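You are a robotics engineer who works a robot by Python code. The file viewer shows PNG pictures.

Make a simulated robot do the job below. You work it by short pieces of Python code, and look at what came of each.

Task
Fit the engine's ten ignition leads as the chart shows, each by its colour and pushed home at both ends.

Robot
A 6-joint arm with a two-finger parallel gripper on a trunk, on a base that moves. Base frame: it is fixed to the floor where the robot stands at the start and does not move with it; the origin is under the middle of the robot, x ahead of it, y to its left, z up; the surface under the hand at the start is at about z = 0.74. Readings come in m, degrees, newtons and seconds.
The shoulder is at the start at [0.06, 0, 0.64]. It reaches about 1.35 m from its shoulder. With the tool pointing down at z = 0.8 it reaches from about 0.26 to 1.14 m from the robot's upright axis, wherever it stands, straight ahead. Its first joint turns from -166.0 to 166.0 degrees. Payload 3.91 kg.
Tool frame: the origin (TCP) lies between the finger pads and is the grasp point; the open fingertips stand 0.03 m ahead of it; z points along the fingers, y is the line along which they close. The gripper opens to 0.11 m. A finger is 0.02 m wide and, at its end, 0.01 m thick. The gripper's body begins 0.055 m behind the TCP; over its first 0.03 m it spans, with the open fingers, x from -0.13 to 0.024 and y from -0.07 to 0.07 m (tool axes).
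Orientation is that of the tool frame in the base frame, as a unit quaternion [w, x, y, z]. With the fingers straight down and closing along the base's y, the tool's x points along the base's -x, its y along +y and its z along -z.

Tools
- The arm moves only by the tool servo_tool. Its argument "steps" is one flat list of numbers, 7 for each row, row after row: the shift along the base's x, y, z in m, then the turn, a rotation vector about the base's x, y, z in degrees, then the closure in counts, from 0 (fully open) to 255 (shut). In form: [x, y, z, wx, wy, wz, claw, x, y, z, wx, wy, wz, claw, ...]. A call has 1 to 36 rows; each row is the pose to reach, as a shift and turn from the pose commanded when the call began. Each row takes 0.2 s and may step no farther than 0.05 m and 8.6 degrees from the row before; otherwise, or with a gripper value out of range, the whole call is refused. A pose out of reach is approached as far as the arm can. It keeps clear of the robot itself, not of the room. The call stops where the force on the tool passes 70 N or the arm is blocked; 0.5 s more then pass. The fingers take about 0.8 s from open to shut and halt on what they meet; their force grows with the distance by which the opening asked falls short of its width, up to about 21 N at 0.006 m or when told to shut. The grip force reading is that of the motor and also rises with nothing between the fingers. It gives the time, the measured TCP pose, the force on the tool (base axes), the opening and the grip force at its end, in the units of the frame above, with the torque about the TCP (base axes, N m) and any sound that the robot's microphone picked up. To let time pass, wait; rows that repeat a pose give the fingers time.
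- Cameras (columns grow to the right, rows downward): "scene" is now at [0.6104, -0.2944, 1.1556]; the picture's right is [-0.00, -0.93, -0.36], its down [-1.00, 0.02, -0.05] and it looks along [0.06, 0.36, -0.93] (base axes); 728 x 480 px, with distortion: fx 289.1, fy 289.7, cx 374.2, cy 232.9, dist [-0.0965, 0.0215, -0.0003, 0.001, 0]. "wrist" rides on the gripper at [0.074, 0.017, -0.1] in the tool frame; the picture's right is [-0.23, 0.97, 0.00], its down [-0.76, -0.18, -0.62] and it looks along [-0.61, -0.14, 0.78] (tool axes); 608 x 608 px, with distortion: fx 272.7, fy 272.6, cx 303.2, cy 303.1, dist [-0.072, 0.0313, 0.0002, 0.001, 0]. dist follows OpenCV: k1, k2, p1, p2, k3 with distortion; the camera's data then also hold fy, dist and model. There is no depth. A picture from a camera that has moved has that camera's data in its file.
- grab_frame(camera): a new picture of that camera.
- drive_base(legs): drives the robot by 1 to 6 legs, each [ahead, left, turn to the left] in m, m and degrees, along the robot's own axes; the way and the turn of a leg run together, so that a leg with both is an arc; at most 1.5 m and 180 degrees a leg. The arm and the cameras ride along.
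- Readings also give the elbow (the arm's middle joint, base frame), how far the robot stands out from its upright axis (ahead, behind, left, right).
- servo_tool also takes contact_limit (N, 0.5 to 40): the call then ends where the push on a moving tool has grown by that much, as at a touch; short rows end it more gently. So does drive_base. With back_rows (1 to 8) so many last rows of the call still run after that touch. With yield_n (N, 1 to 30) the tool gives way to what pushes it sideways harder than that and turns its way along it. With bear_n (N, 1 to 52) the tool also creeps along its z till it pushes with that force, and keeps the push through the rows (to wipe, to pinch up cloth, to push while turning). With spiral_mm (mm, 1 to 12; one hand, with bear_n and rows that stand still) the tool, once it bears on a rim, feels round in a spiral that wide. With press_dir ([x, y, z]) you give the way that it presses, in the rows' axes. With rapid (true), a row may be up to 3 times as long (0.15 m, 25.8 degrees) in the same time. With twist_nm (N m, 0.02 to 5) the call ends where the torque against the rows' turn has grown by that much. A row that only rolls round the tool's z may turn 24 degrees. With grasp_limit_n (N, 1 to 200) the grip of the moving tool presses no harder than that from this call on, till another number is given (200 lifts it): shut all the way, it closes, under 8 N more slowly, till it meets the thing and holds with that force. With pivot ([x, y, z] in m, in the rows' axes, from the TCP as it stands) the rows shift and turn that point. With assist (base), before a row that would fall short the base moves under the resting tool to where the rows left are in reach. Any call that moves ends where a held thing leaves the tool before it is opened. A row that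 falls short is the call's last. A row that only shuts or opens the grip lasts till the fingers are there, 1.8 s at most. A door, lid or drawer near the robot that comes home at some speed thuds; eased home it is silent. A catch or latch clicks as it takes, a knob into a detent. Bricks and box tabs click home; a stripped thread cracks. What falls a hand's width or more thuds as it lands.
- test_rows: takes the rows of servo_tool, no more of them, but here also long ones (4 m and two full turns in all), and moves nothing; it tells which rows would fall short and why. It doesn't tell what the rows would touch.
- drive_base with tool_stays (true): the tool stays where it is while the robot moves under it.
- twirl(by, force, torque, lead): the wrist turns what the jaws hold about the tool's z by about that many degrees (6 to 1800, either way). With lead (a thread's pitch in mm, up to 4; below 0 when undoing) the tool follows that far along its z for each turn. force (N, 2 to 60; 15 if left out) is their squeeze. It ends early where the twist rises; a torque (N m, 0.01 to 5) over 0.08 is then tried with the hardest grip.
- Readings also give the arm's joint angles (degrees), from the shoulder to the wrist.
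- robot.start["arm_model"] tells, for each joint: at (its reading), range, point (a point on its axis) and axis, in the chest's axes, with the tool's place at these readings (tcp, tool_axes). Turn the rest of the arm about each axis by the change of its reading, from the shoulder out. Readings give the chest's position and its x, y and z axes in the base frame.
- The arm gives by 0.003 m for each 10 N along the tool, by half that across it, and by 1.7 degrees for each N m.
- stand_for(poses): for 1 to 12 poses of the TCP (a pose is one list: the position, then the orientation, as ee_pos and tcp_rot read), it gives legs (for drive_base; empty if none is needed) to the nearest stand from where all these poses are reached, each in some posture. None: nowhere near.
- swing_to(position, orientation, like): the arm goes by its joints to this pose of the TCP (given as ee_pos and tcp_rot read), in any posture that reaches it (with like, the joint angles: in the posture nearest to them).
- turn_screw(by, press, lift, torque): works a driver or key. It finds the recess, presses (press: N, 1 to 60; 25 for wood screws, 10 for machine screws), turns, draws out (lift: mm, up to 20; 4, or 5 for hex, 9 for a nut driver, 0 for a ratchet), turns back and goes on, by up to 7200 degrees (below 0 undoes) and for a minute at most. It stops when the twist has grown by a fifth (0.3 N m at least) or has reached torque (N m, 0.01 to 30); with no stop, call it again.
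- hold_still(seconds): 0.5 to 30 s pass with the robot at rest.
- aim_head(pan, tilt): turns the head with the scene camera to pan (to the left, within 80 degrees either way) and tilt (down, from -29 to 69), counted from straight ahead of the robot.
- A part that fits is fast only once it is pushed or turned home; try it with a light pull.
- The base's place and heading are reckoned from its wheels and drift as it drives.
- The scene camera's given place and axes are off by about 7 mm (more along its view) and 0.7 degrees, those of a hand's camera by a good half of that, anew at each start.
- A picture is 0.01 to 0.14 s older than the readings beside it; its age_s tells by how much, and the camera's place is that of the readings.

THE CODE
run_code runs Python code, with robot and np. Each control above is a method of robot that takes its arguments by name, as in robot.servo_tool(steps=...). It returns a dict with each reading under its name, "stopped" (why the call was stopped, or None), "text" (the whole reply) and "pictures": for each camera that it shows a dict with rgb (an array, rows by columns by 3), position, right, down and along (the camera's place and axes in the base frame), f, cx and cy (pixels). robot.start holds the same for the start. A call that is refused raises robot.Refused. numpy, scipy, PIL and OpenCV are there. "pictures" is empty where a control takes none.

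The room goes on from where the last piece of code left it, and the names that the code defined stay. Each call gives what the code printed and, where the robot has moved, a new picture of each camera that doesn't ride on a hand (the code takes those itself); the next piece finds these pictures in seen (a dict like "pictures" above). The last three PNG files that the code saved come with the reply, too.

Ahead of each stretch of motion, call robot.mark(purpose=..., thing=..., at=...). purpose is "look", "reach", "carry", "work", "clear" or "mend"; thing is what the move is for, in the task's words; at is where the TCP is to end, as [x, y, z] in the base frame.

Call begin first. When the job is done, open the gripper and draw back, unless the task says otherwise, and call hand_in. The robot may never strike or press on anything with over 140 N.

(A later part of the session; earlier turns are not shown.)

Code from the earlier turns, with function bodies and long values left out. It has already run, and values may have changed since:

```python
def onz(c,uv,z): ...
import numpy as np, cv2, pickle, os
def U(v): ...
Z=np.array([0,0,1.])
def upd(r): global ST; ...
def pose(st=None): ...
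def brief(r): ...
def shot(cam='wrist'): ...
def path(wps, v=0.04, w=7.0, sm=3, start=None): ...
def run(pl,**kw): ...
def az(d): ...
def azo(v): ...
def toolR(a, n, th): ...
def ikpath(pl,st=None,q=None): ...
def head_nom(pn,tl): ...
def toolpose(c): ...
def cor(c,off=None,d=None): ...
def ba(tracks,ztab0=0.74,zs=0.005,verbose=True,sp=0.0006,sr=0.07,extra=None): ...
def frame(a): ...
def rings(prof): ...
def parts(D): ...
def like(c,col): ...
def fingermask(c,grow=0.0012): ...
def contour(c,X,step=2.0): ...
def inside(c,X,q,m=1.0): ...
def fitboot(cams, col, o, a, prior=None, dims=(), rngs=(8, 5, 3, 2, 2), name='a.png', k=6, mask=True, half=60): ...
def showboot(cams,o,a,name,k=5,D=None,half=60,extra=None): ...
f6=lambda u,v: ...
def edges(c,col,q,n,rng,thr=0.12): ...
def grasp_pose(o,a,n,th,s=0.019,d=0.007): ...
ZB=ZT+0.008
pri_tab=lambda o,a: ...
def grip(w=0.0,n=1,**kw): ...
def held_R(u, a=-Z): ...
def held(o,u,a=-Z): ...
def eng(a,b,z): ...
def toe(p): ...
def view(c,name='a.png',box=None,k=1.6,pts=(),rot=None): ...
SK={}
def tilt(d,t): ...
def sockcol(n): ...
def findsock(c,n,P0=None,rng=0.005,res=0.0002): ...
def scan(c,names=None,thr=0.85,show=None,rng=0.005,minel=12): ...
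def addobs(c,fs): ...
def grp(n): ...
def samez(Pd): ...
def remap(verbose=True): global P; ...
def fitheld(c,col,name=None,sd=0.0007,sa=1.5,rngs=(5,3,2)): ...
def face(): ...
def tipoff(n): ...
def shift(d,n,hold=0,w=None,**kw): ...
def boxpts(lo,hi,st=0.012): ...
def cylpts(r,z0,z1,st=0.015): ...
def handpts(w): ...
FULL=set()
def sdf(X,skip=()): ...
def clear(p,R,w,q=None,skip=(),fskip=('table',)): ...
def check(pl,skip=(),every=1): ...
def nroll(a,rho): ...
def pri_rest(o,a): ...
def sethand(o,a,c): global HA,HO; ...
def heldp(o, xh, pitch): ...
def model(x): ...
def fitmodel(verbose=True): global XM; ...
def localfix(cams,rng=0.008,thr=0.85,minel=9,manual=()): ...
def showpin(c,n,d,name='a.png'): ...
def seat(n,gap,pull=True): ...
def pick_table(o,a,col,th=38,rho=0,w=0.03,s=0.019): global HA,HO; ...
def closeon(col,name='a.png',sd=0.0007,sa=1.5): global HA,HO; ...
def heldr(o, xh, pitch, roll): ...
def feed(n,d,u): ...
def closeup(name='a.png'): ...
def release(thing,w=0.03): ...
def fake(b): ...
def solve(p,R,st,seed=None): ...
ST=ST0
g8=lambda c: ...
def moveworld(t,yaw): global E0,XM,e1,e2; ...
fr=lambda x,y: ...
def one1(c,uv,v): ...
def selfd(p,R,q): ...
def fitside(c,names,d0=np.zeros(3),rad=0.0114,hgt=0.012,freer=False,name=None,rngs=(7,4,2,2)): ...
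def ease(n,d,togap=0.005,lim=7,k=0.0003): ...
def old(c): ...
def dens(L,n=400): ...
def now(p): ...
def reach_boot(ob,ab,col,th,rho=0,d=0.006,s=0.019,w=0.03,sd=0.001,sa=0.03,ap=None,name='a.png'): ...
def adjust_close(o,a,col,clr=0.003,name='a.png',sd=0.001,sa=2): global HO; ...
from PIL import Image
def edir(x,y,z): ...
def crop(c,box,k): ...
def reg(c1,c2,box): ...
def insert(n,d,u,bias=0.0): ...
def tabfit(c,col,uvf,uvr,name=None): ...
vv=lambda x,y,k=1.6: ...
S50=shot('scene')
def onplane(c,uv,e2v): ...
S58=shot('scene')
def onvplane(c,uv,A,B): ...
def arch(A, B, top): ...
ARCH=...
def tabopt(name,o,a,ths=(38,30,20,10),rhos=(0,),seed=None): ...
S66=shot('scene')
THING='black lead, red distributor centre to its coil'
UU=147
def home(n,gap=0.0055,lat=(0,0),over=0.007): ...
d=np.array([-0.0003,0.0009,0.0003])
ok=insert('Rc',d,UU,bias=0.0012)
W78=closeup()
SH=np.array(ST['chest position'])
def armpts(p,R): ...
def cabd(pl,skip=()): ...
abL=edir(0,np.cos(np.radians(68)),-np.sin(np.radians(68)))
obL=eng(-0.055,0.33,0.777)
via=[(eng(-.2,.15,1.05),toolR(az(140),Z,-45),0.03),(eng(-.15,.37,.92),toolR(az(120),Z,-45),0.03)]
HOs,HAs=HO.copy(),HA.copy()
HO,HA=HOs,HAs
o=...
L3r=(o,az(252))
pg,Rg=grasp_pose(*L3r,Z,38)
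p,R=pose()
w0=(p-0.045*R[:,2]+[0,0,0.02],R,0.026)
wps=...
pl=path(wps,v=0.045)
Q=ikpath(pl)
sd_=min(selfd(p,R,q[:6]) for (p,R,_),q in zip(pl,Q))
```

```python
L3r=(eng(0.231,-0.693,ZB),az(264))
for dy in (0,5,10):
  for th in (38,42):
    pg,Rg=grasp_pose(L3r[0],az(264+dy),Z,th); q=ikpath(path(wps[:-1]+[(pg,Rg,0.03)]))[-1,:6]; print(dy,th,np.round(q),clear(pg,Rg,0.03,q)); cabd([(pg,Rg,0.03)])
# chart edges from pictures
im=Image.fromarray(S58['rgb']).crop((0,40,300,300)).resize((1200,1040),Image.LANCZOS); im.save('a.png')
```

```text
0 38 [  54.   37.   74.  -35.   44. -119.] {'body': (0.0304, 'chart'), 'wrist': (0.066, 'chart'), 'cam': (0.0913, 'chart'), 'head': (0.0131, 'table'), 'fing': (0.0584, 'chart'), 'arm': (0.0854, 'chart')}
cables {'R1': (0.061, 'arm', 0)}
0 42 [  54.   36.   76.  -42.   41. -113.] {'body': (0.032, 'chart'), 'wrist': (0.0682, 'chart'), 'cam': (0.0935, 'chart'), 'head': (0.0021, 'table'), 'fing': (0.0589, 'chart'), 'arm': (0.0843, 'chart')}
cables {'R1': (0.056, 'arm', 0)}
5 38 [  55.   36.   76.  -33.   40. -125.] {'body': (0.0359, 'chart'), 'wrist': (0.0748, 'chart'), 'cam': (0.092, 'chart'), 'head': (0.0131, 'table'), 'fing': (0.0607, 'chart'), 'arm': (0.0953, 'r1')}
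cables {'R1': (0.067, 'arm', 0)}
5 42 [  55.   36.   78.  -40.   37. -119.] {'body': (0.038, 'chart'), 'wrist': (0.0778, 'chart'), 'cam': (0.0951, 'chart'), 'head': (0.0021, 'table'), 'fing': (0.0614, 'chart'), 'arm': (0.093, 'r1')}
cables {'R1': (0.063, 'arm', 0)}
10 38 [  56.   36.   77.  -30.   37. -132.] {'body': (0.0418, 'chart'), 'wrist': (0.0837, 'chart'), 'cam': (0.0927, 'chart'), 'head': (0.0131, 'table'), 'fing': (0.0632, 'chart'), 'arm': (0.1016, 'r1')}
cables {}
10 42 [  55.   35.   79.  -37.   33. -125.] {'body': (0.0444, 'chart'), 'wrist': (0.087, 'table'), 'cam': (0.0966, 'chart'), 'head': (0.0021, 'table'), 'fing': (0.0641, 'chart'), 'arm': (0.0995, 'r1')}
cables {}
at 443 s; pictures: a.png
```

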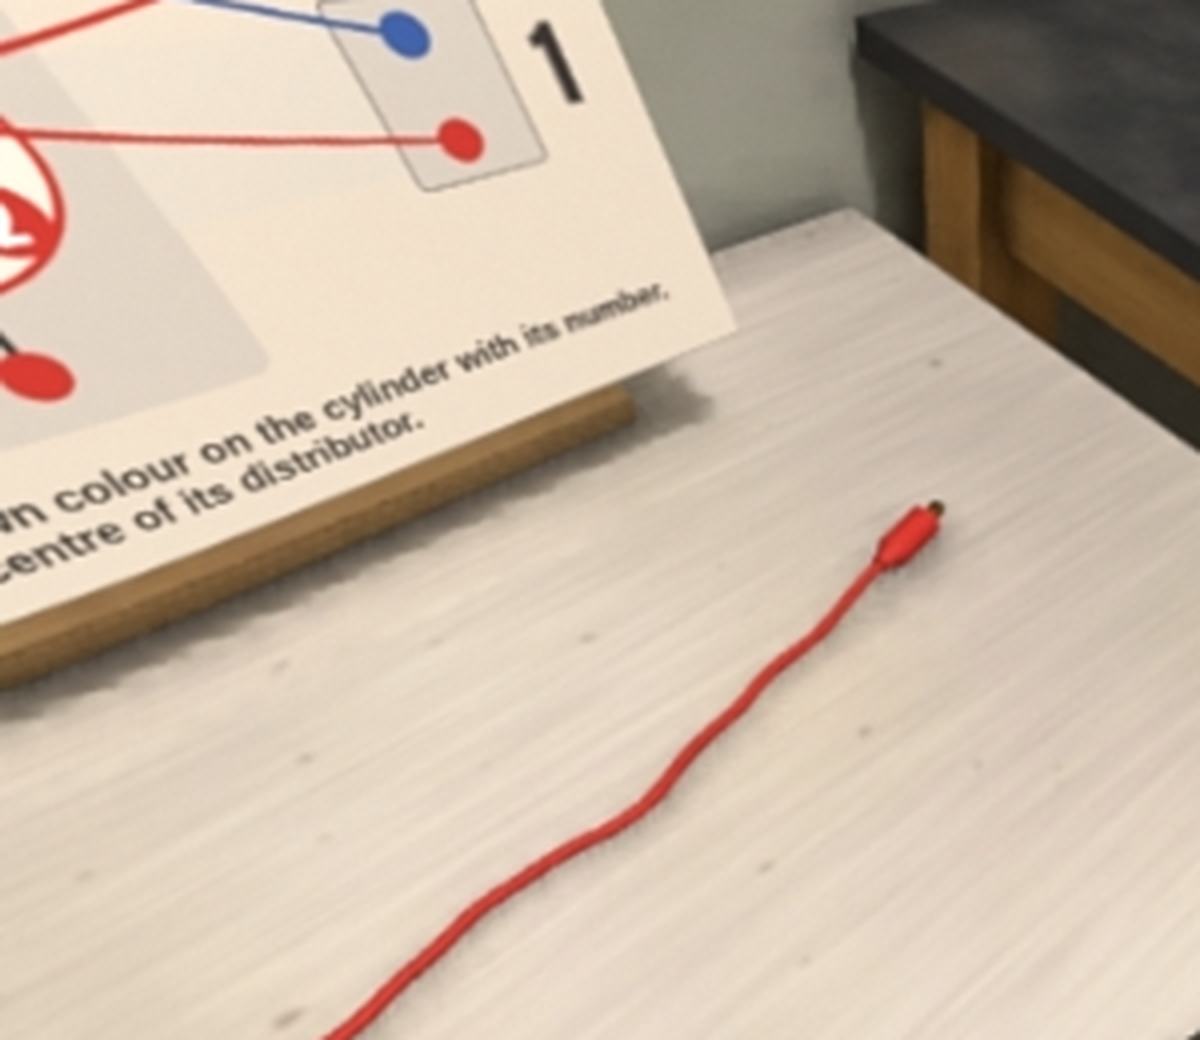

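```python
pg,Rg=grasp_pose(*L3r,Z,38)
Y=np.array([toe(x) for x in pg+handpts(0.03)['head']@Rg.T]); i=Y[:,0].argmax(); print('head max e1',Y[i])
wps=[w0,(eng(-.21,-.08,1.07),toolR(az(170),Z,-42),0.03),(eng(-.18,-.36,1.06),toolR(az(208),Z,-12),0.032),(eng(.08,-.63,.96),toolR(az(248),Z,22),0.034),(pg+[0,0,0.06],Rg,0.034)]
pl=path(wps,v=0.045); wst=check(pl); cabd(pl[2:]); Q=ikpath(pl); sd_=min(selfd(p,R,q[:6]) for (p,R,_),q in zip(pl,Q)); print(sd_)
assert sd_>0.025 and Y[i,0]<0.305
w0=release(THING,0.026); p,R=pose(); wps[0]=(p-0.045*R[:,2]+[0,0,0.02],R,0.026)
THING='red lead, tower 4 to cylinder 4'
robot.mark(purpose='reach',thing=THING,at=pg.tolist())
r=run(path(wps,v=0.045)); W79=shot()
o,a,_=fitboot([cor(W79)],'red',*L3r,prior=pri_tab,rngs=(14,10,6,3,2),name='a.png',half=110,k=4); print(toe(o))
```

```text
head max e1 [ 0.279  -0.5185  0.8631]
rows 27 clear {'body': (0.0346, 'chart', 26), 'wrist': (0.085, 'chart', 26), 'cam': (0.0482, 'cR', 0), 'head': (0.0401, 'chart', 26), 'fing': (-0.0039, 'Rc', 0), 'arm': (0.1056, 'r1', 26)} | joint room [99.0, 48.0, 17.0, 129.0, 28.0, 47.0] ikerr 0.0001 max step 23.0 q end [54.0, 36.0, 70.0, -32.0, 48.0, -123.0]
cables {'R1': (0.066, 'fing', 0), 'Rc': (0.034, 'fing', 0)}
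0.049
t 443.7 stop None p [0.7009, 0.2796, 0.9747] F [-0.3, 0.1, 0.3] T [-0.03, -0.02, 0.0] w 0.0264 0.0 q [9.4, -26.5, 0.0, 130.5, -35.4, 31.7, 45.6] out [0.549, 0.305, 0.305, 0.305]
  >> mean force: [0.03, -0.08, -0.63] | joints allow a turn about the tool's z of: [120.0, -220.0]
t 450.2 stop None p [0.7568, -0.4565, 0.8312] F [0.1, 0.3, 0.0] T [-0.02, -0.01, -0.04] w 0.0332 0.0 q [54.6, 34.5, 0.0, 71.2, -31.4, 48.3, -123.9] out [0.687, 0.305, 0.305, 0.9]
  >> joints allow a turn about the tool's z of: [290.0, -50.0]
fit o [ 0.7566 -0.4886  0.7473] a [-0.0893 -0.996  -0.0029] az 264.9 el -0.2 n 104 med 0.13 sd mm [0.1 0.2 0.3] deg [0.6 0.3] {} bias [ 0.1 -0.1]
[ 0.2333 -0.6933  0.7473]
at 450 s; pictures: scene, a.png
```

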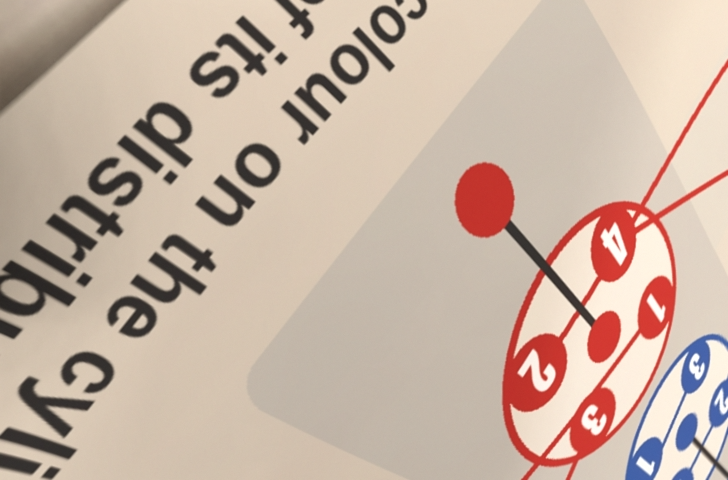

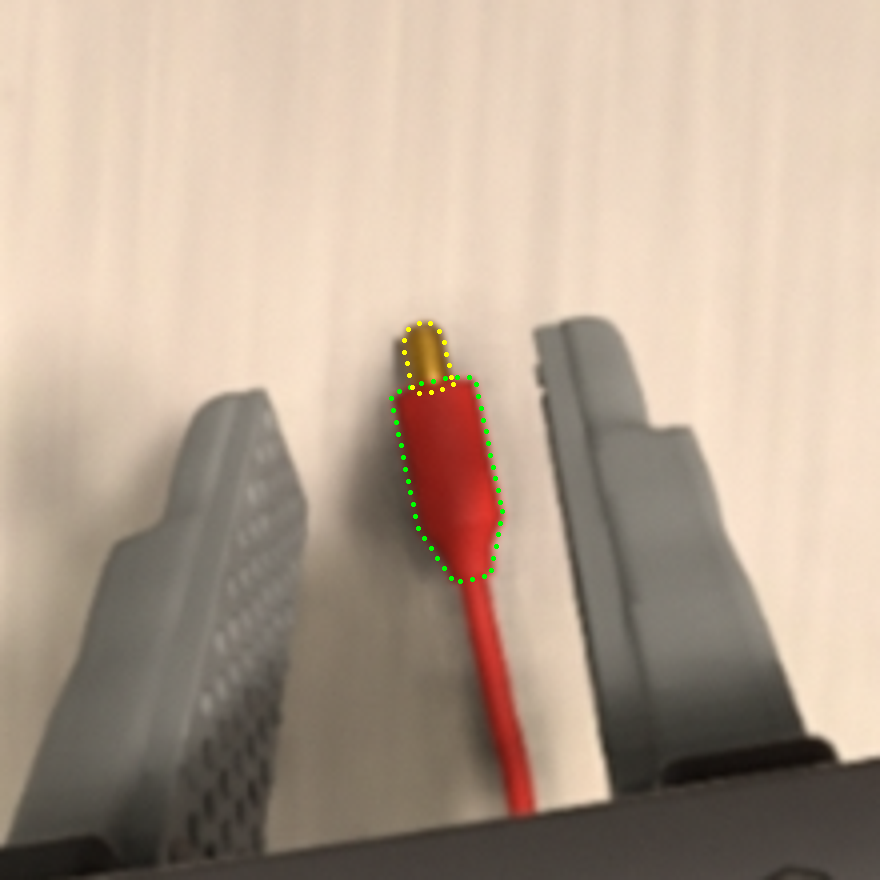

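```python
c,o,a=pick_table(o,a,'red',w=0.03); c=adjust_close(o,a,'red',clr=0.002,sd=0.0007,sa=1.5); print(HO,HA)
f0=face(); UU=158
def leftwps(f0,xh,first):
    return [(*heldr(f0+0.03*Z,xh,0,3),0)]+first+[(*heldr(eng(-.13,-.47,1.25),252,40,90),0),(*heldr(eng(-.20,-.29,1.33),250,45,90),0),(*heldr(eng(-.195,0.0,1.355),250,45,90),0),(*heldr(eng(-.16,.2,1.31),250,45,90),0),(*heldr(eng(-.075,.29,1.21),250,45,90),0),(*heldr(eng(-.063,.23,1.125),250,46,90),0)]
wps=leftwps(f0,265,[(*heldr(eng(.20,-.66,.87),262,0,38),0),(*heldr(eng(.15,-.60,1.0),257,10,80),0),(*heldr(eng(.05,-.54,1.14),254,30,90),0)])
pl=path(wps,v=0.045); check(pl); cabd(pl)
wps2=[(*heldr(eng(-.07,.14,1.095),250,56,90),0),(*heldr(eng(-.088,.065,1.03),249,76,90),0),(*held(SK['R4']+0.045*Z,UU),0)]
pl2=path(wps2,start=pl[-1][:2],v=0.03); check(pl2); cabd(pl2)
Q=ikpath(pl+pl2); print(np.round(Q[::3],1)); print(min(selfd(p,R,q[:6]) for (p,R,_),q in zip(pl+pl2,Q)))
for u in (140,150,158,166): print(u,clear(*held(SK['R4'],u),0.03)); cabd([(*held(SK['R4'],u),0.03)])
```

```text
t 451.5 stop None p [0.7579, -0.46, 0.7767] F [0.1, 0.2, 0.1] T [-0.04, 0.01, 0.0] w 0.0305 0.1 q [54.6, 36.1, 0.0, 74.3, -34.5, 44.1, -120.4] out [0.687, 0.305, 0.305, 0.903]
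  >> joints allow a turn about the tool's z of: [290.0, -50.0]
t 452.9 stop stopped in row 3: the force on the tool changed by as much as was asked; the commanded pose now lies on the row's line, as far along as the tool got p [0.7589, -0.4596, 0.7701] F [-0.7, 0.1, 0.7] T [0.01, 0.0, 0.0] w 0.0305 0.4 q [54.6, 36.4, 0.0, 74.6, -34.7, 43.5, -120.1] out [0.687, 0.305, 0.305, 0.904]
  >> joints allow a turn about the tool's z of: [290.0, -50.0] | stopped in row 3: the force on the tool changed by as much as was asked; the commanded pose now lies on the row's line, as far along as the tool got
finger low 0.7405
fit o [ 0.7566 -0.4877  0.7482] a [-0.0828 -0.9965 -0.0074] az 265.2 el -0.4 n 147 med 0.14 sd mm [0.1 0.1 0.3] deg [0.5 0.2] {} bias [ 0.  -0.2]
before closing [ 0.0089 -0.0005  0.0346] [ 0.7857 -0.0151  0.6184]
theta 38.207295799401386
corner clearance mm 2.0 shift [0. 0. 0.]
t 453.4 stop None p [0.7591, -0.4593, 0.7701] F [0.2, 0.0, 0.7] T [-0.01, 0.0, 0.04] w 0.0142 21.1 q [54.6, 36.3, 0.0, 74.6, -34.7, 43.6, -120.1] out [0.687, 0.305, 0.305, 0.903]
  >> mean force: [0.34, 0.27, 0.61] | joints allow a turn about the tool's z of: [290.0, -50.0]
fit o [ 0.7564 -0.4873  0.748 ] a [-0.0814 -0.9963 -0.0284] az 265.3 el -1.6 n 61 med 0.17 sd mm [0.1 0.2 0.7] deg [1.2 0.5] {} bias [ 0.  -0.1]
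in tool [ 0.0087 -0.0001  0.0347] [ 0.773  -0.0163  0.6342] shift mm (a,n,y) [-0.1 -0.2 -0.1] lean [-1.2 -0.9]
corner clearance mm 1.9
[0.0088 0.     0.0345] [0.7858 0.     0.6185]
rows 45 clear {'body': (0.0322, 'chart', 0), 'wrist': (0.0704, 'chart', 0), 'cam': (0.0978, 'chart', 0), 'head': (0.0273, 'table', 0), 'fing': (0.0652, 'chart', 0), 'arm': (0.096, 'chart', 0)} | joint room [91.0, 51.0, 41.0, 56.0, 23.0, -28.0] ikerr 0.0001 max step 25.0 q end [-29.0, -12.0, 106.0, -64.0, 76.0, 37.0]
cables {'R1': (0.065, 'arm', 0)}
rows 11 clear {'body': (0.0955, 'cR', 10), 'wrist': (0.131, 'cR', 10), 'cam': (0.0847, 'cR', 10), 'head': (0.1391, 'Rc', 10), 'fing': (0.0219, 'Rc', 10), 'arm': (0.1735, 'cR', 10)} | joint room [136.0, 53.0, 18.0, 101.0, 40.0, 133.0] ikerr 0.0001 max step 9.0 q end [8.0, -31.0, 129.0, -19.0, 32.0, 24.0]
cables {'B2': (0.069, 'fing', 3), 'R3': (0.067, 'fing', 10), 'R1': (0.047, 'fing', 8), 'Rc': (0.032, 'fing', 10)}
[[  54.7   35.8   74.6  -33.5   42.7 -120.3    0. ]
 [  57.    29.1   80.6  -21.1   30.7 -120.7    0. ]
 [  59.5   22.5   88.1    3.8   16.9 -130.7    0. ]
 [  60.9   16.5   94.3   56.8   10.5 -166.7    0. ]
 [  61.6   10.7   99.2  107.8   12.6 -200.2    0. ]
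 [  62.8    1.8   99.1   64.5   14.3 -140.     0. ]
 [  66.6   -7.3   98.6   42.    25.3 -107.8    0. ]
 [  72.5  -15.5   97.7   37.2   38.9  -97.8    0. ]
 [  68.9  -24.1   97.    26.5   46.5  -81.8    0. ]
 [  52.6  -31.1   96.1    5.2   51.   -57.2    0. ]
 [  13.4  -33.1   95.5  -35.1   62.9  -17.4    0. ]
 [ -19.8  -28.    93.1  -57.2   82.8    5.9    0. ]
 [ -34.1  -19.7   91.3  -63.2   91.2   18.2    0. ]
 [ -35.7  -11.8   92.2  -63.6   88.6   26.8    0. ]
 [ -31.6  -10.1  100.7  -63.7   80.3   34.5    0. ]
 [ -28.3  -12.8  106.8  -63.4   75.2   37.1    0. ]
 [ -20.4  -19.2  113.1  -58.1   65.2   38.1    0. ]
 [  -8.3  -26.   120.7  -46.1   49.8   37.9    0. ]
 [   6.3  -30.4  127.7  -23.3   34.1   26.8    0. ]]
0.057
140 {'body': (0.0506, 'cR'), 'wrist': (0.1032, 'cR'), 'cam': (0.0755, 'case'), 'head': (0.1137, 'Rc'), 'fing': (0.0053, 'dist')}
cables {'R1': (0.052, 'fing', 0), 'Rc': (0.036, 'fing', 0)}
150 {'body': (0.0505, 'cR'), 'wrist': (0.0967, 'cR'), 'cam': (0.0707, 'cR'), 'head': (0.1098, 'Rc'), 'fing': (0.0053, 'dist')}
cables {'R3': (0.068, 'fing', 0), 'R1': (0.055, 'fing', 0), 'Rc': (0.033, 'fing', 0)}
158 {'body': (0.0505, 'cR'), 'wrist': (0.0922, 'cR'), 'cam': (0.062, 'cR'), 'head': (0.1063, 'Rc'), 'fing': (0.0053, 'dist')}
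cables {'R3': (0.065, 'fing', 0), 'R1': (0.057, 'fing', 0), 'Rc': (0.03, 'fing', 0)}
166 {'body': (0.0505, 'cR'), 'wrist': (0.089, 'cR'), 'cam': (0.0551, 'cR'), 'head': (0.1023, 'Rc'), 'fing': (0.0053, 'dist')}
cables {'R3': (0.063, 'fing', 0), 'R1': (0.049, 'head', 0), 'Rc': (0.028, 'fing', 0)}
at 453 s; pictures: scene, a.png
```

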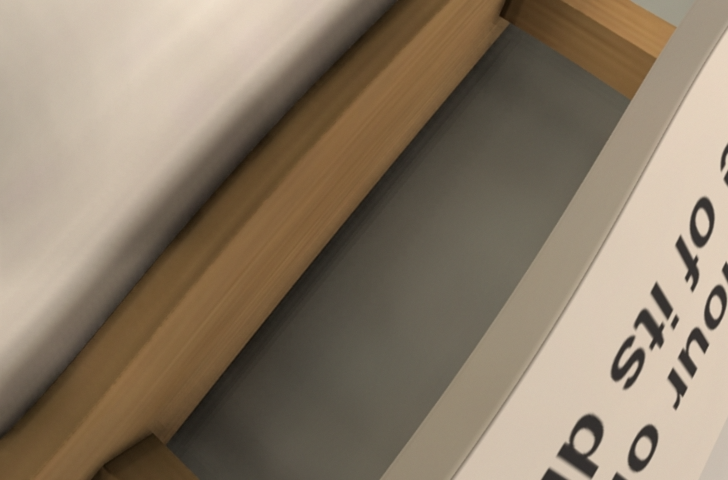

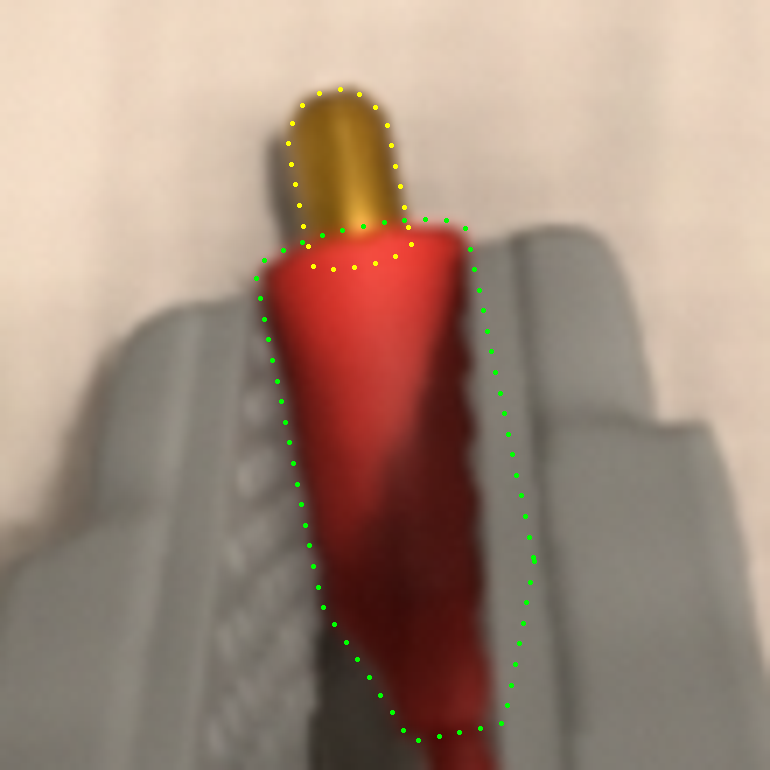

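```python
def tryfirst(first,show=False):
    wps=leftwps(f0,265,first); pl=path(wps,v=0.045); Q=ikpath(pl)
    print(len(pl),'J5min',round(np.abs(Q[:,4]).min()),'J4',round(Q[:,3].min()),round(Q[:,3].max()),'J6',round(Q[:,5].min()),round(Q[:,5].max()),'step',round(np.abs(np.diff(Q[:,:6],axis=0)).max()),'self',min(selfd(p,R,q[:6]) for (p,R,_),q in zip(pl,Q)))
    if show: print(np.round(Q[:30:2],0)); check(pl); cabd(pl)
    return wps
for xs,ps,rs in [((255,240,235),(0,12,32),(38,75,90)),((250,232,228),(0,12,32),(38,75,90)),((270,280,275),(0,12,32),(38,75,90)),((262,255,250),(10,28,42),(35,65,85)),((258,245,242),(8,25,40),(35,68,88)),((265,268,265),(10,28,42),(35,65,85))]:
    print(xs,ps,rs,end=' ')
    tryfirst([(*heldr(e_,x_,p_,r_),0) for e_,x_,p_,r_ in zip((eng(.19,-.66,.87),eng(.12,-.60,1.0),eng(.02,-.54,1.14)),xs,ps,rs)])
```

```text
(255, 240, 235) (0, 12, 32) (38, 75, 90) 45 J5min 7 J4 -76 35 J6 -120 37 step 27 self 0.057
(250, 232, 228) (0, 12, 32) (38, 75, 90) 45 J5min 15 J4 -81 34 J6 -120 37 step 26 self 0.057
(270, 280, 275) (0, 12, 32) (38, 75, 90) 44 J5min 21 J4 -64 79 J6 -185 37 step 18 self 0.057
(262, 255, 250) (10, 28, 42) (35, 65, 85) 43 J5min 31 J4 -64 37 J6 -132 37 step 14 self 0.057
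(258, 245, 242) (8, 25, 40) (35, 68, 88) 44 J5min 19 J4 -64 35 J6 -122 37 step 14 self 0.057
(265, 268, 265) (10, 28, 42) (35, 65, 85) 43 J5min 33 J4 -64 52 J6 -145 37 step 14 self 0.057
at 453 s; pictures: none, as the robot has not moved
```

```python
wps=tryfirst([(*heldr(e_,x_,p_,r_),0) for e_,x_,p_,r_ in zip((eng(.19,-.66,.86),eng(.12,-.60,.99),eng(.02,-.54,1.14)),(264,260,254),(10,28,42),(42,74,90))],True)
pl=path(wps,v=0.045); Q=ikpath(pl); assert np.abs(Q[:,4]).min()>22 and Q[:,5].min()>-160
robot.mark(purpose='carry',thing=THING,at=held(SK['R4']+0.045*Z,UU)[0].tolist())
r=run(pl); W80=shot(); view(W80,'a.png')
```

```text
45 J5min 26 J4 -64 55 J6 -146 37 step 14 self 0.057
[[  55.   36.   75.  -33.   43. -121.    0.]
 [  56.   32.   77.  -23.   38. -123.    0.]
 [  59.   28.   81.   -6.   31. -129.    0.]
 [  61.   25.   85.   15.   27. -140.    0.]
 [  63.   20.   88.   32.   26. -146.    0.]
 [  64.   16.   91.   45.   27. -145.    0.]
 [  65.   11.   94.   54.   27. -141.    0.]
 [  66.    5.   96.   52.   28. -127.    0.]
 [  67.   -1.   96.   45.   29. -109.    0.]
 [  69.   -7.   97.   41.   33. -101.    0.]
 [  72.  -13.   97.   39.   38.  -99.    0.]
 [  73.  -19.   97.   34.   43.  -92.    0.]
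 [  68.  -25.   97.   25.   47.  -80.    0.]
 [  59.  -30.   96.   13.   50.  -65.    0.]
 [  39.  -33.   96.  -11.   53.  -41.    0.]]
rows 45 clear {'body': (0.0321, 'chart', 0), 'wrist': (0.0702, 'chart', 0), 'cam': (0.0975, 'chart', 0), 'head': (0.0273, 'table', 0), 'fing': (0.0653, 'chart', 0), 'arm': (0.0958, 'chart', 0)} | joint room [91.0, 51.0, 41.0, 100.0, 23.0, 26.0] ikerr 0.0001 max step 14.0 q end [-29.0, -12.0, 106.0, -64.0, 76.0, 37.0]
cables {'R1': (0.065, 'arm', 0)}
t 466.0 stop None p [0.7911, 0.5062, 1.1456] F [0.7, 0.0, 0.2] T [-0.04, 0.01, 0.01] w 0.0141 20.7 q [-28.7, -12.1, 0.0, 106.0, -63.8, 76.3, 36.5] out [0.634, 0.305, 0.305, 0.305]
  >> joints allow a turn about the tool's z of: [130.0, -200.0]
at 467 s; pictures: scene, a.png
```

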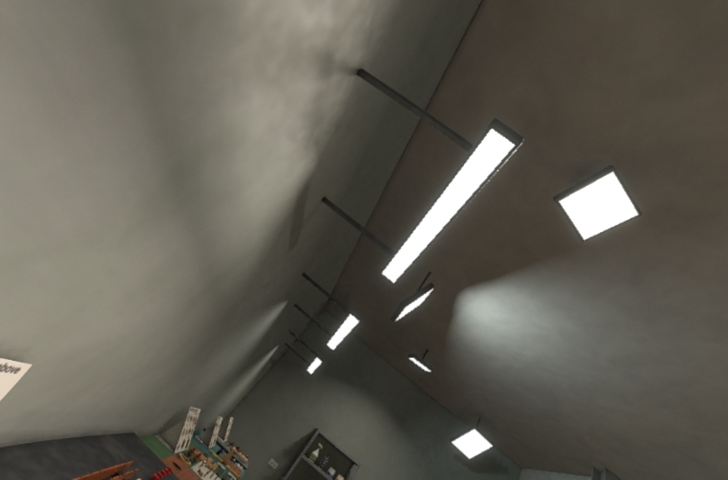

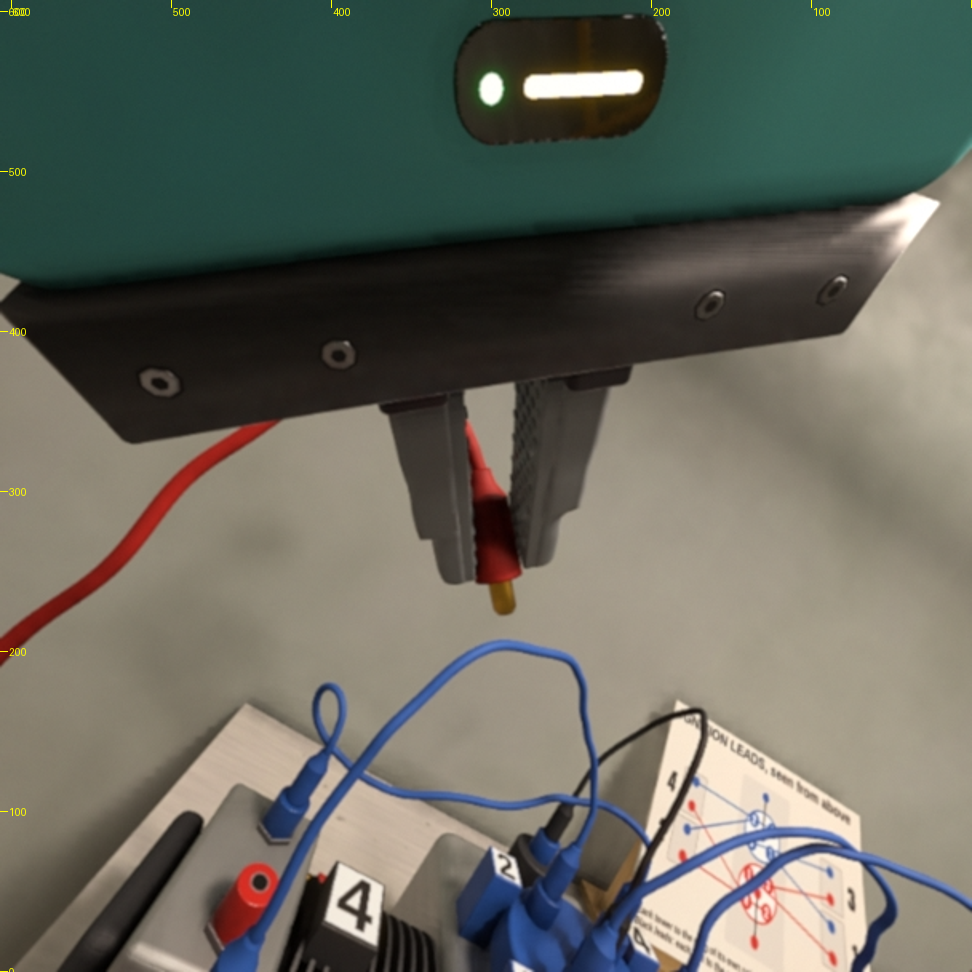

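```python
P2=[toe(onvplane(cor(W80),vv(*xy),SK['B2'],SK['b2'])) for xy in [(258,925),(310,835),(380,738),(440,680),(500,646),(570,660),(588,740),(595,800),(578,845)]]; print(np.array(P2))
ARCH['B2']=np.array([eng(*x) for x in P2])
UU=160
wps2=[(*heldr(eng(-.07,.14,1.095),250,56,90),0),(*heldr(eng(-.088,.065,1.03),250,76,90),0),(*held(SK['R4']+0.045*Z,UU),0)]
r=run(path(wps2,v=0.03)); W81=shot()
d=localfix([W81]); ho,ha=fitheld(W81,'red',name='c.png'); view(W81,'a.png')
```

```text
[[-0.0226  0.2275  0.9569]
 [-0.0241  0.2299  0.9962]
 [-0.0224  0.2273  1.042 ]
 [-0.0167  0.218   1.0725]
 [-0.0056  0.2003  1.0957]
 [ 0.0237  0.1535  1.1029]
 [ 0.0587  0.0974  1.0613]
 [ 0.089   0.049   1.0191]
 [ 0.0973  0.0357  0.982 ]]
t 473.5 stop None p [0.68, 0.3129, 1.0166] F [-0.1, 0.5, -1.1] T [0.0, -0.01, 0.02] w 0.0142 21.1 q [10.8, -31.0, 0.0, 128.8, -12.4, 31.0, 15.8] out [0.525, 0.305, 0.305, 0.305]
  >> joints allow a turn about the tool's z of: [150.0, -180.0]
{'R4': (0.93, [-0.4, -1.4]), 'R2': (0.96, [-0.4, -2.0]), 'cR': (0.93, [-0.4, -2.4])}
true minus read, mm [ 0.5  1.9 -0.3] sd [0.3 0.4 0.4] rot [-0.01 -0.07 -0.08] res [0.8 0.3 0.4]
fit o [0.7007 0.3056 0.9882] a [ 0.0035 -0.0107 -0.9999] az 288.3 el -89.4 n 62 med 0.20 sd mm [0.6 0.3 0.2] deg [0.6 1.2] {} bias [-0.3 -0. ]
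in tool [0.0088 0.0002 0.0348] [ 0.7831 -0.0102  0.6219] shift mm (a,n,y) [ 0.1 -0.2  0.2] lean [-0.2 -0.6]
at 474 s; pictures: scene, c.png, a.png
```

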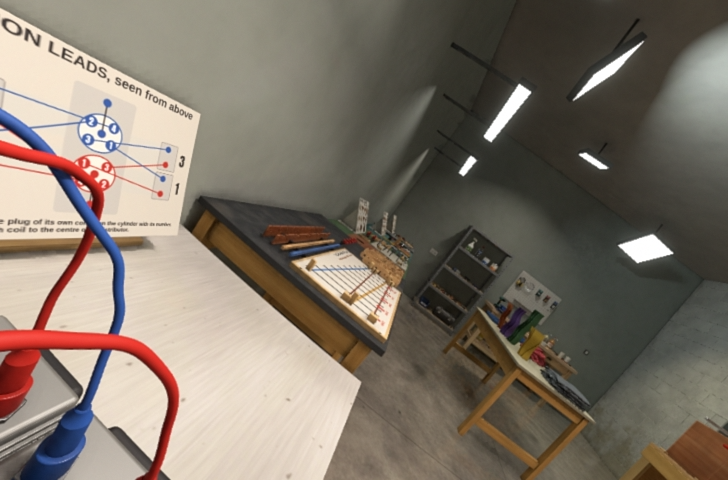

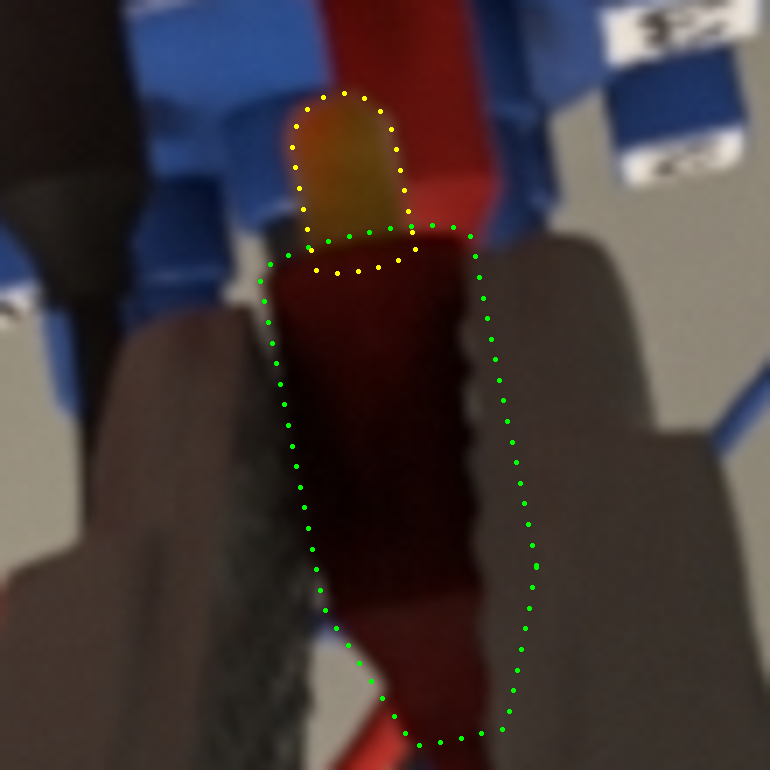

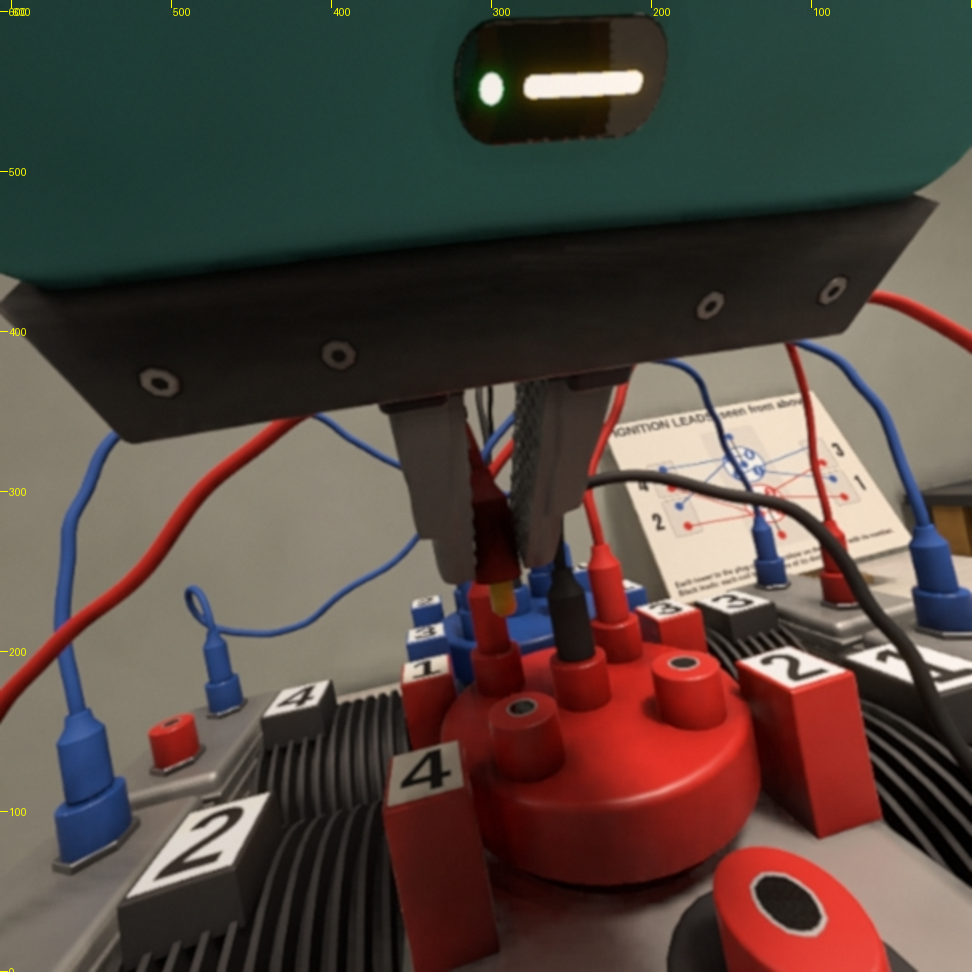

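```python
d=np.array([0.0004,0.0014,0.0])
ok=insert('R4',d,UU,bias=0.0005); print(ok); W82=closeup()
p,R=toolpose(W82); print((p+R@HO-SK['R4'])*1e3)
```

```text
t 475.2 stop None p [0.6815, 0.3142, 0.9914] F [1.2, 0.9, 1.3] T [0.02, 0.02, 0.01] w 0.0142 20.7 q [10.6, -30.7, 0.0, 131.2, -13.5, 28.9, 17.0] out [0.525, 0.305, 0.305, 0.305]
  >> joints allow a turn about the tool's z of: [150.0, -190.0]
t 476.9 stop stopped in row 3: the force on the tool changed by as much as was asked; the commanded pose now lies on the row's line, as far along as the tool got p [0.6811, 0.3139, 0.9826] F [-0.3, 2.7, -0.6] T [0.05, 0.04, 0.05] w 0.0141 21.0 q [10.8, -30.5, 0.0, 132.0, -13.3, 28.1, 16.9] out [0.524, 0.305, 0.305, 0.305]
  >> joints allow a turn about the tool's z of: [150.0, -190.0] | stopped in row 3: the force on the tool changed by as much as was asked; the commanded pose now lies on the row's line, as far along as the tool got
gap mm 10.1
t 477.9 stop None p [0.68, 0.3138, 0.9786] F [-0.4, 0.2, 2.5] T [-0.05, -0.01, 0.01] w 0.0141 21.3 q [10.5, -30.6, 0.0, 132.4, -14.5, 27.6, 18.1] out [0.524, 0.305, 0.305, 0.305]
  >> joints allow a turn about the tool's z of: [150.0, -190.0]
lat [-0.0001  0.0007] gap mm 6.2
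t 479.4 stop None p [0.6796, 0.3137, 0.9709] F [2.2, 0.0, 15.3] T [-0.1, -0.4, -0.03] w 0.0141 21.2 q [10.5, -30.6, 0.0, 133.5, -15.4, 25.8, 19.1] out [0.524, 0.305, 0.305, 0.305]
  >> joints allow a turn about the tool's z of: [150.0, -190.0] | heard: snap
t 480.5 stop None p [0.6804, 0.3139, 0.9718] F [0.5, 0.0, -5.2] T [0.02, 0.06, 0.01] w 0.0141 21.7 q [10.6, -30.4, 0.0, 132.9, -14.4, 27.2, 18.1] out [0.524, 0.305, 0.305, 0.305]
  >> mean force: [0.33, -0.56, -5.4] | joints allow a turn about the tool's z of: [150.0, -190.0]
rose mm 0.9
True
[-1.3747 -0.5544 -0.7257]
at 481 s; pictures: scene, a.png
```

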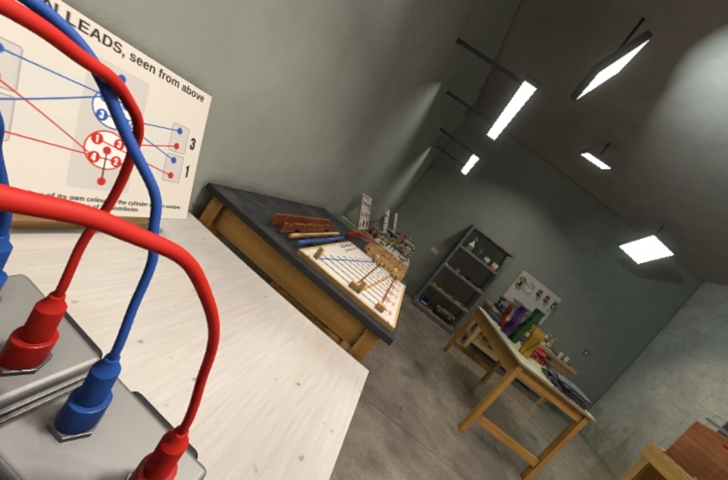

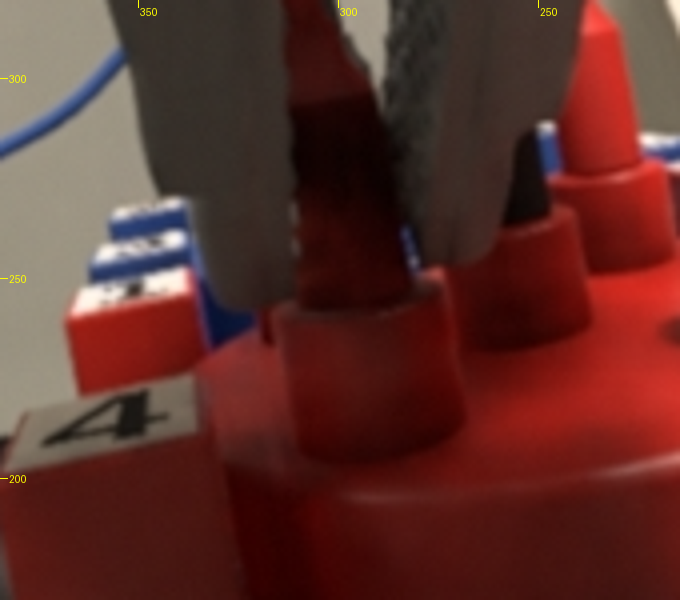

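```python
TH,RHO=27,-18
ob,ab=eng(-0.055,0.33,0.777),abL
pg,Rg=grasp_pose(ob,ab,nroll(ab,RHO),TH,d=0.006)
p,R=pose(); w0=(p-0.04*R[:,2]+[0,0,0.02],R,0.03)
wps=[w0,(eng(-.19,.11,1.03),toolR(az(142),Z,-48),0.03),(eng(-.17,.29,.99),toolR(az(115),Z,-44),0.032),(eng(-.10,.38,.90),toolR(az(98),Z,-42),0.032),(pg-0.055*Rg[:,2],Rg,0.032,0.03)]
pl=path(wps); check(pl); cabd(pl[2:]); Q=ikpath(pl); sd_=min(selfd(p,R,q[:6]) for (p,R,_),q in zip(pl,Q)); print(sd_); assert sd_>0.025
w0=release(THING); wps[0]=w0
robot.mark(purpose='reach',thing='free end of the red lead from tower 4',at=pg.tolist())
r=run(path(wps)); W83=shot(); view(W83,'a.png')
```

```text
rows 17 clear {'body': (0.0607, 'cR', 0), 'wrist': (0.1044, 'cR', 0), 'cam': (0.0705, 'cR', 0), 'head': (0.1028, 'R4', 0), 'fing': (-0.0041, 'R4', 0), 'arm': (0.1458, 'cR', 0)} | joint room [130.0, 50.0, 15.0, 117.0, 28.0, 35.0] ikerr 0.0001 max step 16.0 q end [-31.0, 12.0, 106.0, -37.0, 86.0, 137.0]
cables {}
0.047
t 481.9 stop None p [0.6816, 0.3149, 0.9736] F [-0.1, -0.2, 0.8] T [0.03, 0.0, 0.02] w 0.0305 0.1 q [10.5, -30.5, 0.0, 133.0, -14.6, 27.1, 18.3] out [0.526, 0.305, 0.305, 0.305]
  >> mean force: [0.44, -0.04, -0.27] | joints allow a turn about the tool's z of: [150.0, -190.0]
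t 486.0 stop None p [0.8424, 0.6234, 0.8477] F [0.1, 0.2, 0.1] T [0.01, -0.04, 0.01] w 0.0313 0.1 q [-31.1, 11.1, 0.0, 106.3, -37.6, 85.6, 137.1] out [0.701, 0.305, 0.42, 0.305]
  >> joints allow a turn about the tool's z of: [30.0, -310.0]
at 486 s; pictures: scene, a.png
```

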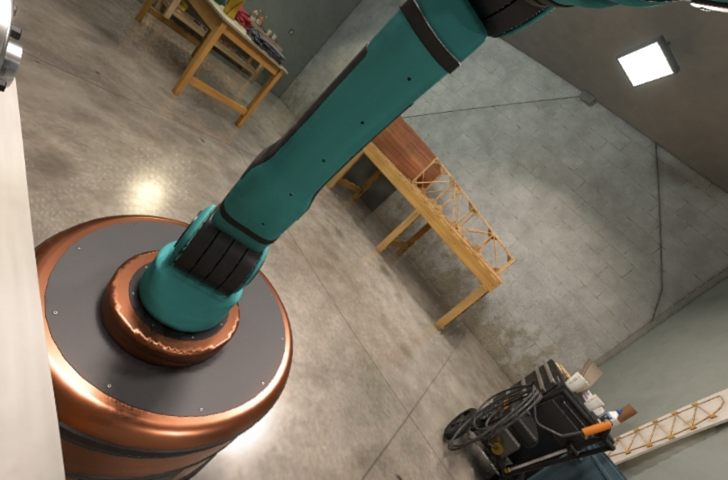

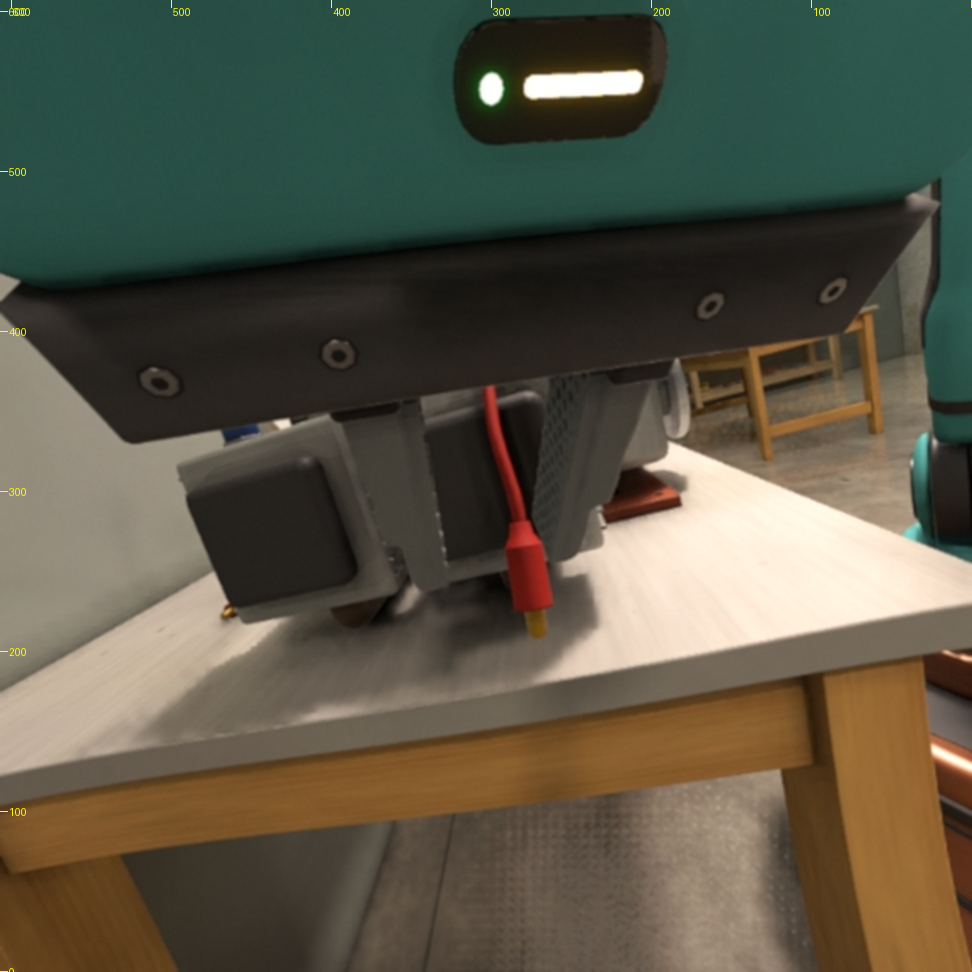

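```python
cc=cor(W83); res=[]
for ev in(.32,.33,.34):
    o0=onplane(cc,vv(532,607),ev); a0=U(o0-onplane(cc,vv(520,522),ev-0.014))
    o1,a1,_=fitboot([cc],'red',o0,a0,prior=lambda o,a:[*((o-o0)/0.02),*((a-a0)/0.3)],rngs=(7,5,3,2,2),name='abc'[len(res)]+'.png',half=45,k=7); print(toe(o1)); res.append((o1,a1))
```

```text
fit o [0.8318 0.5845 0.7905] a [ 0.1684  0.2649 -0.9495] az 57.6 el -71.7 n 101 med 0.19 sd mm [0.8 3.7 2. ] deg [2.8 0.5] {} bias [ 0.5 -0.2]
[-0.0731  0.3379  0.7905]
fit o [0.8318 0.5844 0.7904] a [ 0.1693  0.2687 -0.9482] az 57.8 el -71.5 n 101 med 0.17 sd mm [0.8 3.6 2. ] deg [2.8 0.5] {} bias [ 0.5 -0.2]
[-0.0731  0.3378  0.7904]
fit o [0.8319 0.5848 0.7907] a [ 0.169   0.2648 -0.9494] az 57.4 el -71.7 n 101 med 0.18 sd mm [0.7 3.6 2. ] deg [2.8 0.5] {} bias [ 0.5 -0.2]
[-0.0732  0.3382  0.7907]
at 486 s; pictures: a.png, b.png, c.png
```

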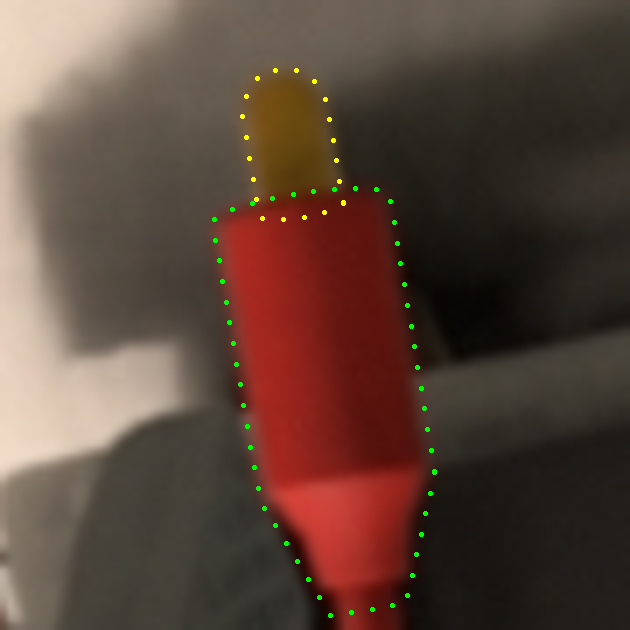

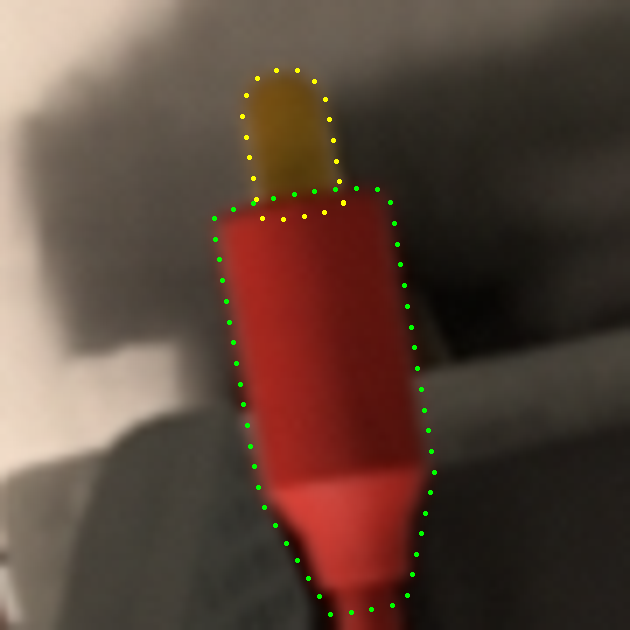

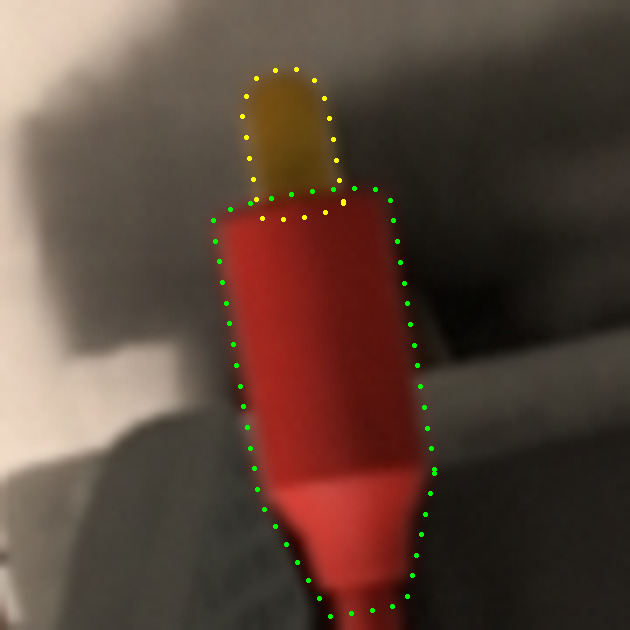

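```python
ob,ab=res[1]; ob=ob+U(ob-cc['position'])*0.0035; print(toe(ob))
RHO=-28
c,o,a=reach_boot(ob,ab,'red',th=TH,rho=RHO,sd=0.002,name='b.png'); W84=c
o2,a2,_=fitboot([cor(W84),cor(W83)],'red',o,a,rngs=(4,3,2),name='c.png',half=60,k=5)
p,R=toolpose(W84); print((o-p)@R,(o2-p)@R,a@R,a2@R)
```

```text
[-0.0727  0.3347  0.7888]
rows 6 clear {'body': (0.087, 'lcov', 5), 'wrist': (0.1328, 'lcov', 5), 'cam': (0.1656, 'lcov', 5), 'head': (0.0816, 'lheads', 5), 'fing': (0.036, 'lcov', 5), 'arm': (0.1606, 'lheads', 5)} | joint room [132.0, 96.0, 36.0, 123.0, 28.0, 29.0] ikerr 0.0000 max step 3.0 q end [-31.0, 12.0, 111.0, -41.0, 85.0, 143.0]
self 0.046
t 487.2 stop None p [0.8253, 0.6131, 0.8323] F [0.2, -0.4, 0.8] T [-0.01, 0.01, 0.01] w 0.0304 0.1 q [-32.0, 11.1, 0.0, 109.3, -40.4, 87.1, 142.5] out [0.686, 0.305, 0.421, 0.305]
  >> joints allow a turn about the tool's z of: [30.0, -310.0]
t 489.3 stop None p [0.8277, 0.5985, 0.8201] F [0.4, -1.0, 0.2] T [-0.01, -0.01, -0.02] w 0.0304 0.0 q [-30.6, 11.5, 0.0, 110.3, -40.8, 85.9, 142.4] out [0.69, 0.305, 0.407, 0.305]
  >> joints allow a turn about the tool's z of: [30.0, -310.0]
fit o [0.8297 0.5811 0.7883] a [ 0.1773  0.2613 -0.9488] az 55.8 el -71.6 n 152 med 0.32 sd mm [0.2 1.  0.4] deg [1.1 0.3] {} bias [ 0.3 -0.3]
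before closing [ 0.0115 -0.0009  0.0345] [0.8892 0.0106 0.4574]
theta 27.220309913223268
fit o [0.8291 0.5769 0.7869] a [ 0.1858  0.2857 -0.9401] az 57.0 el -70.1 n 240 med 0.40 sd mm [0.2 0.7 0.3] deg [1.4 0.3] {} bias [0.9 0.1 1.8 0.9]
[ 0.0115 -0.0009  0.0345] [ 0.0096 -0.0013  0.0384] [0.8892 0.0106 0.4574] [0.9008 0.0177 0.4338]
at 489 s; pictures: scene, b.png, c.png
```

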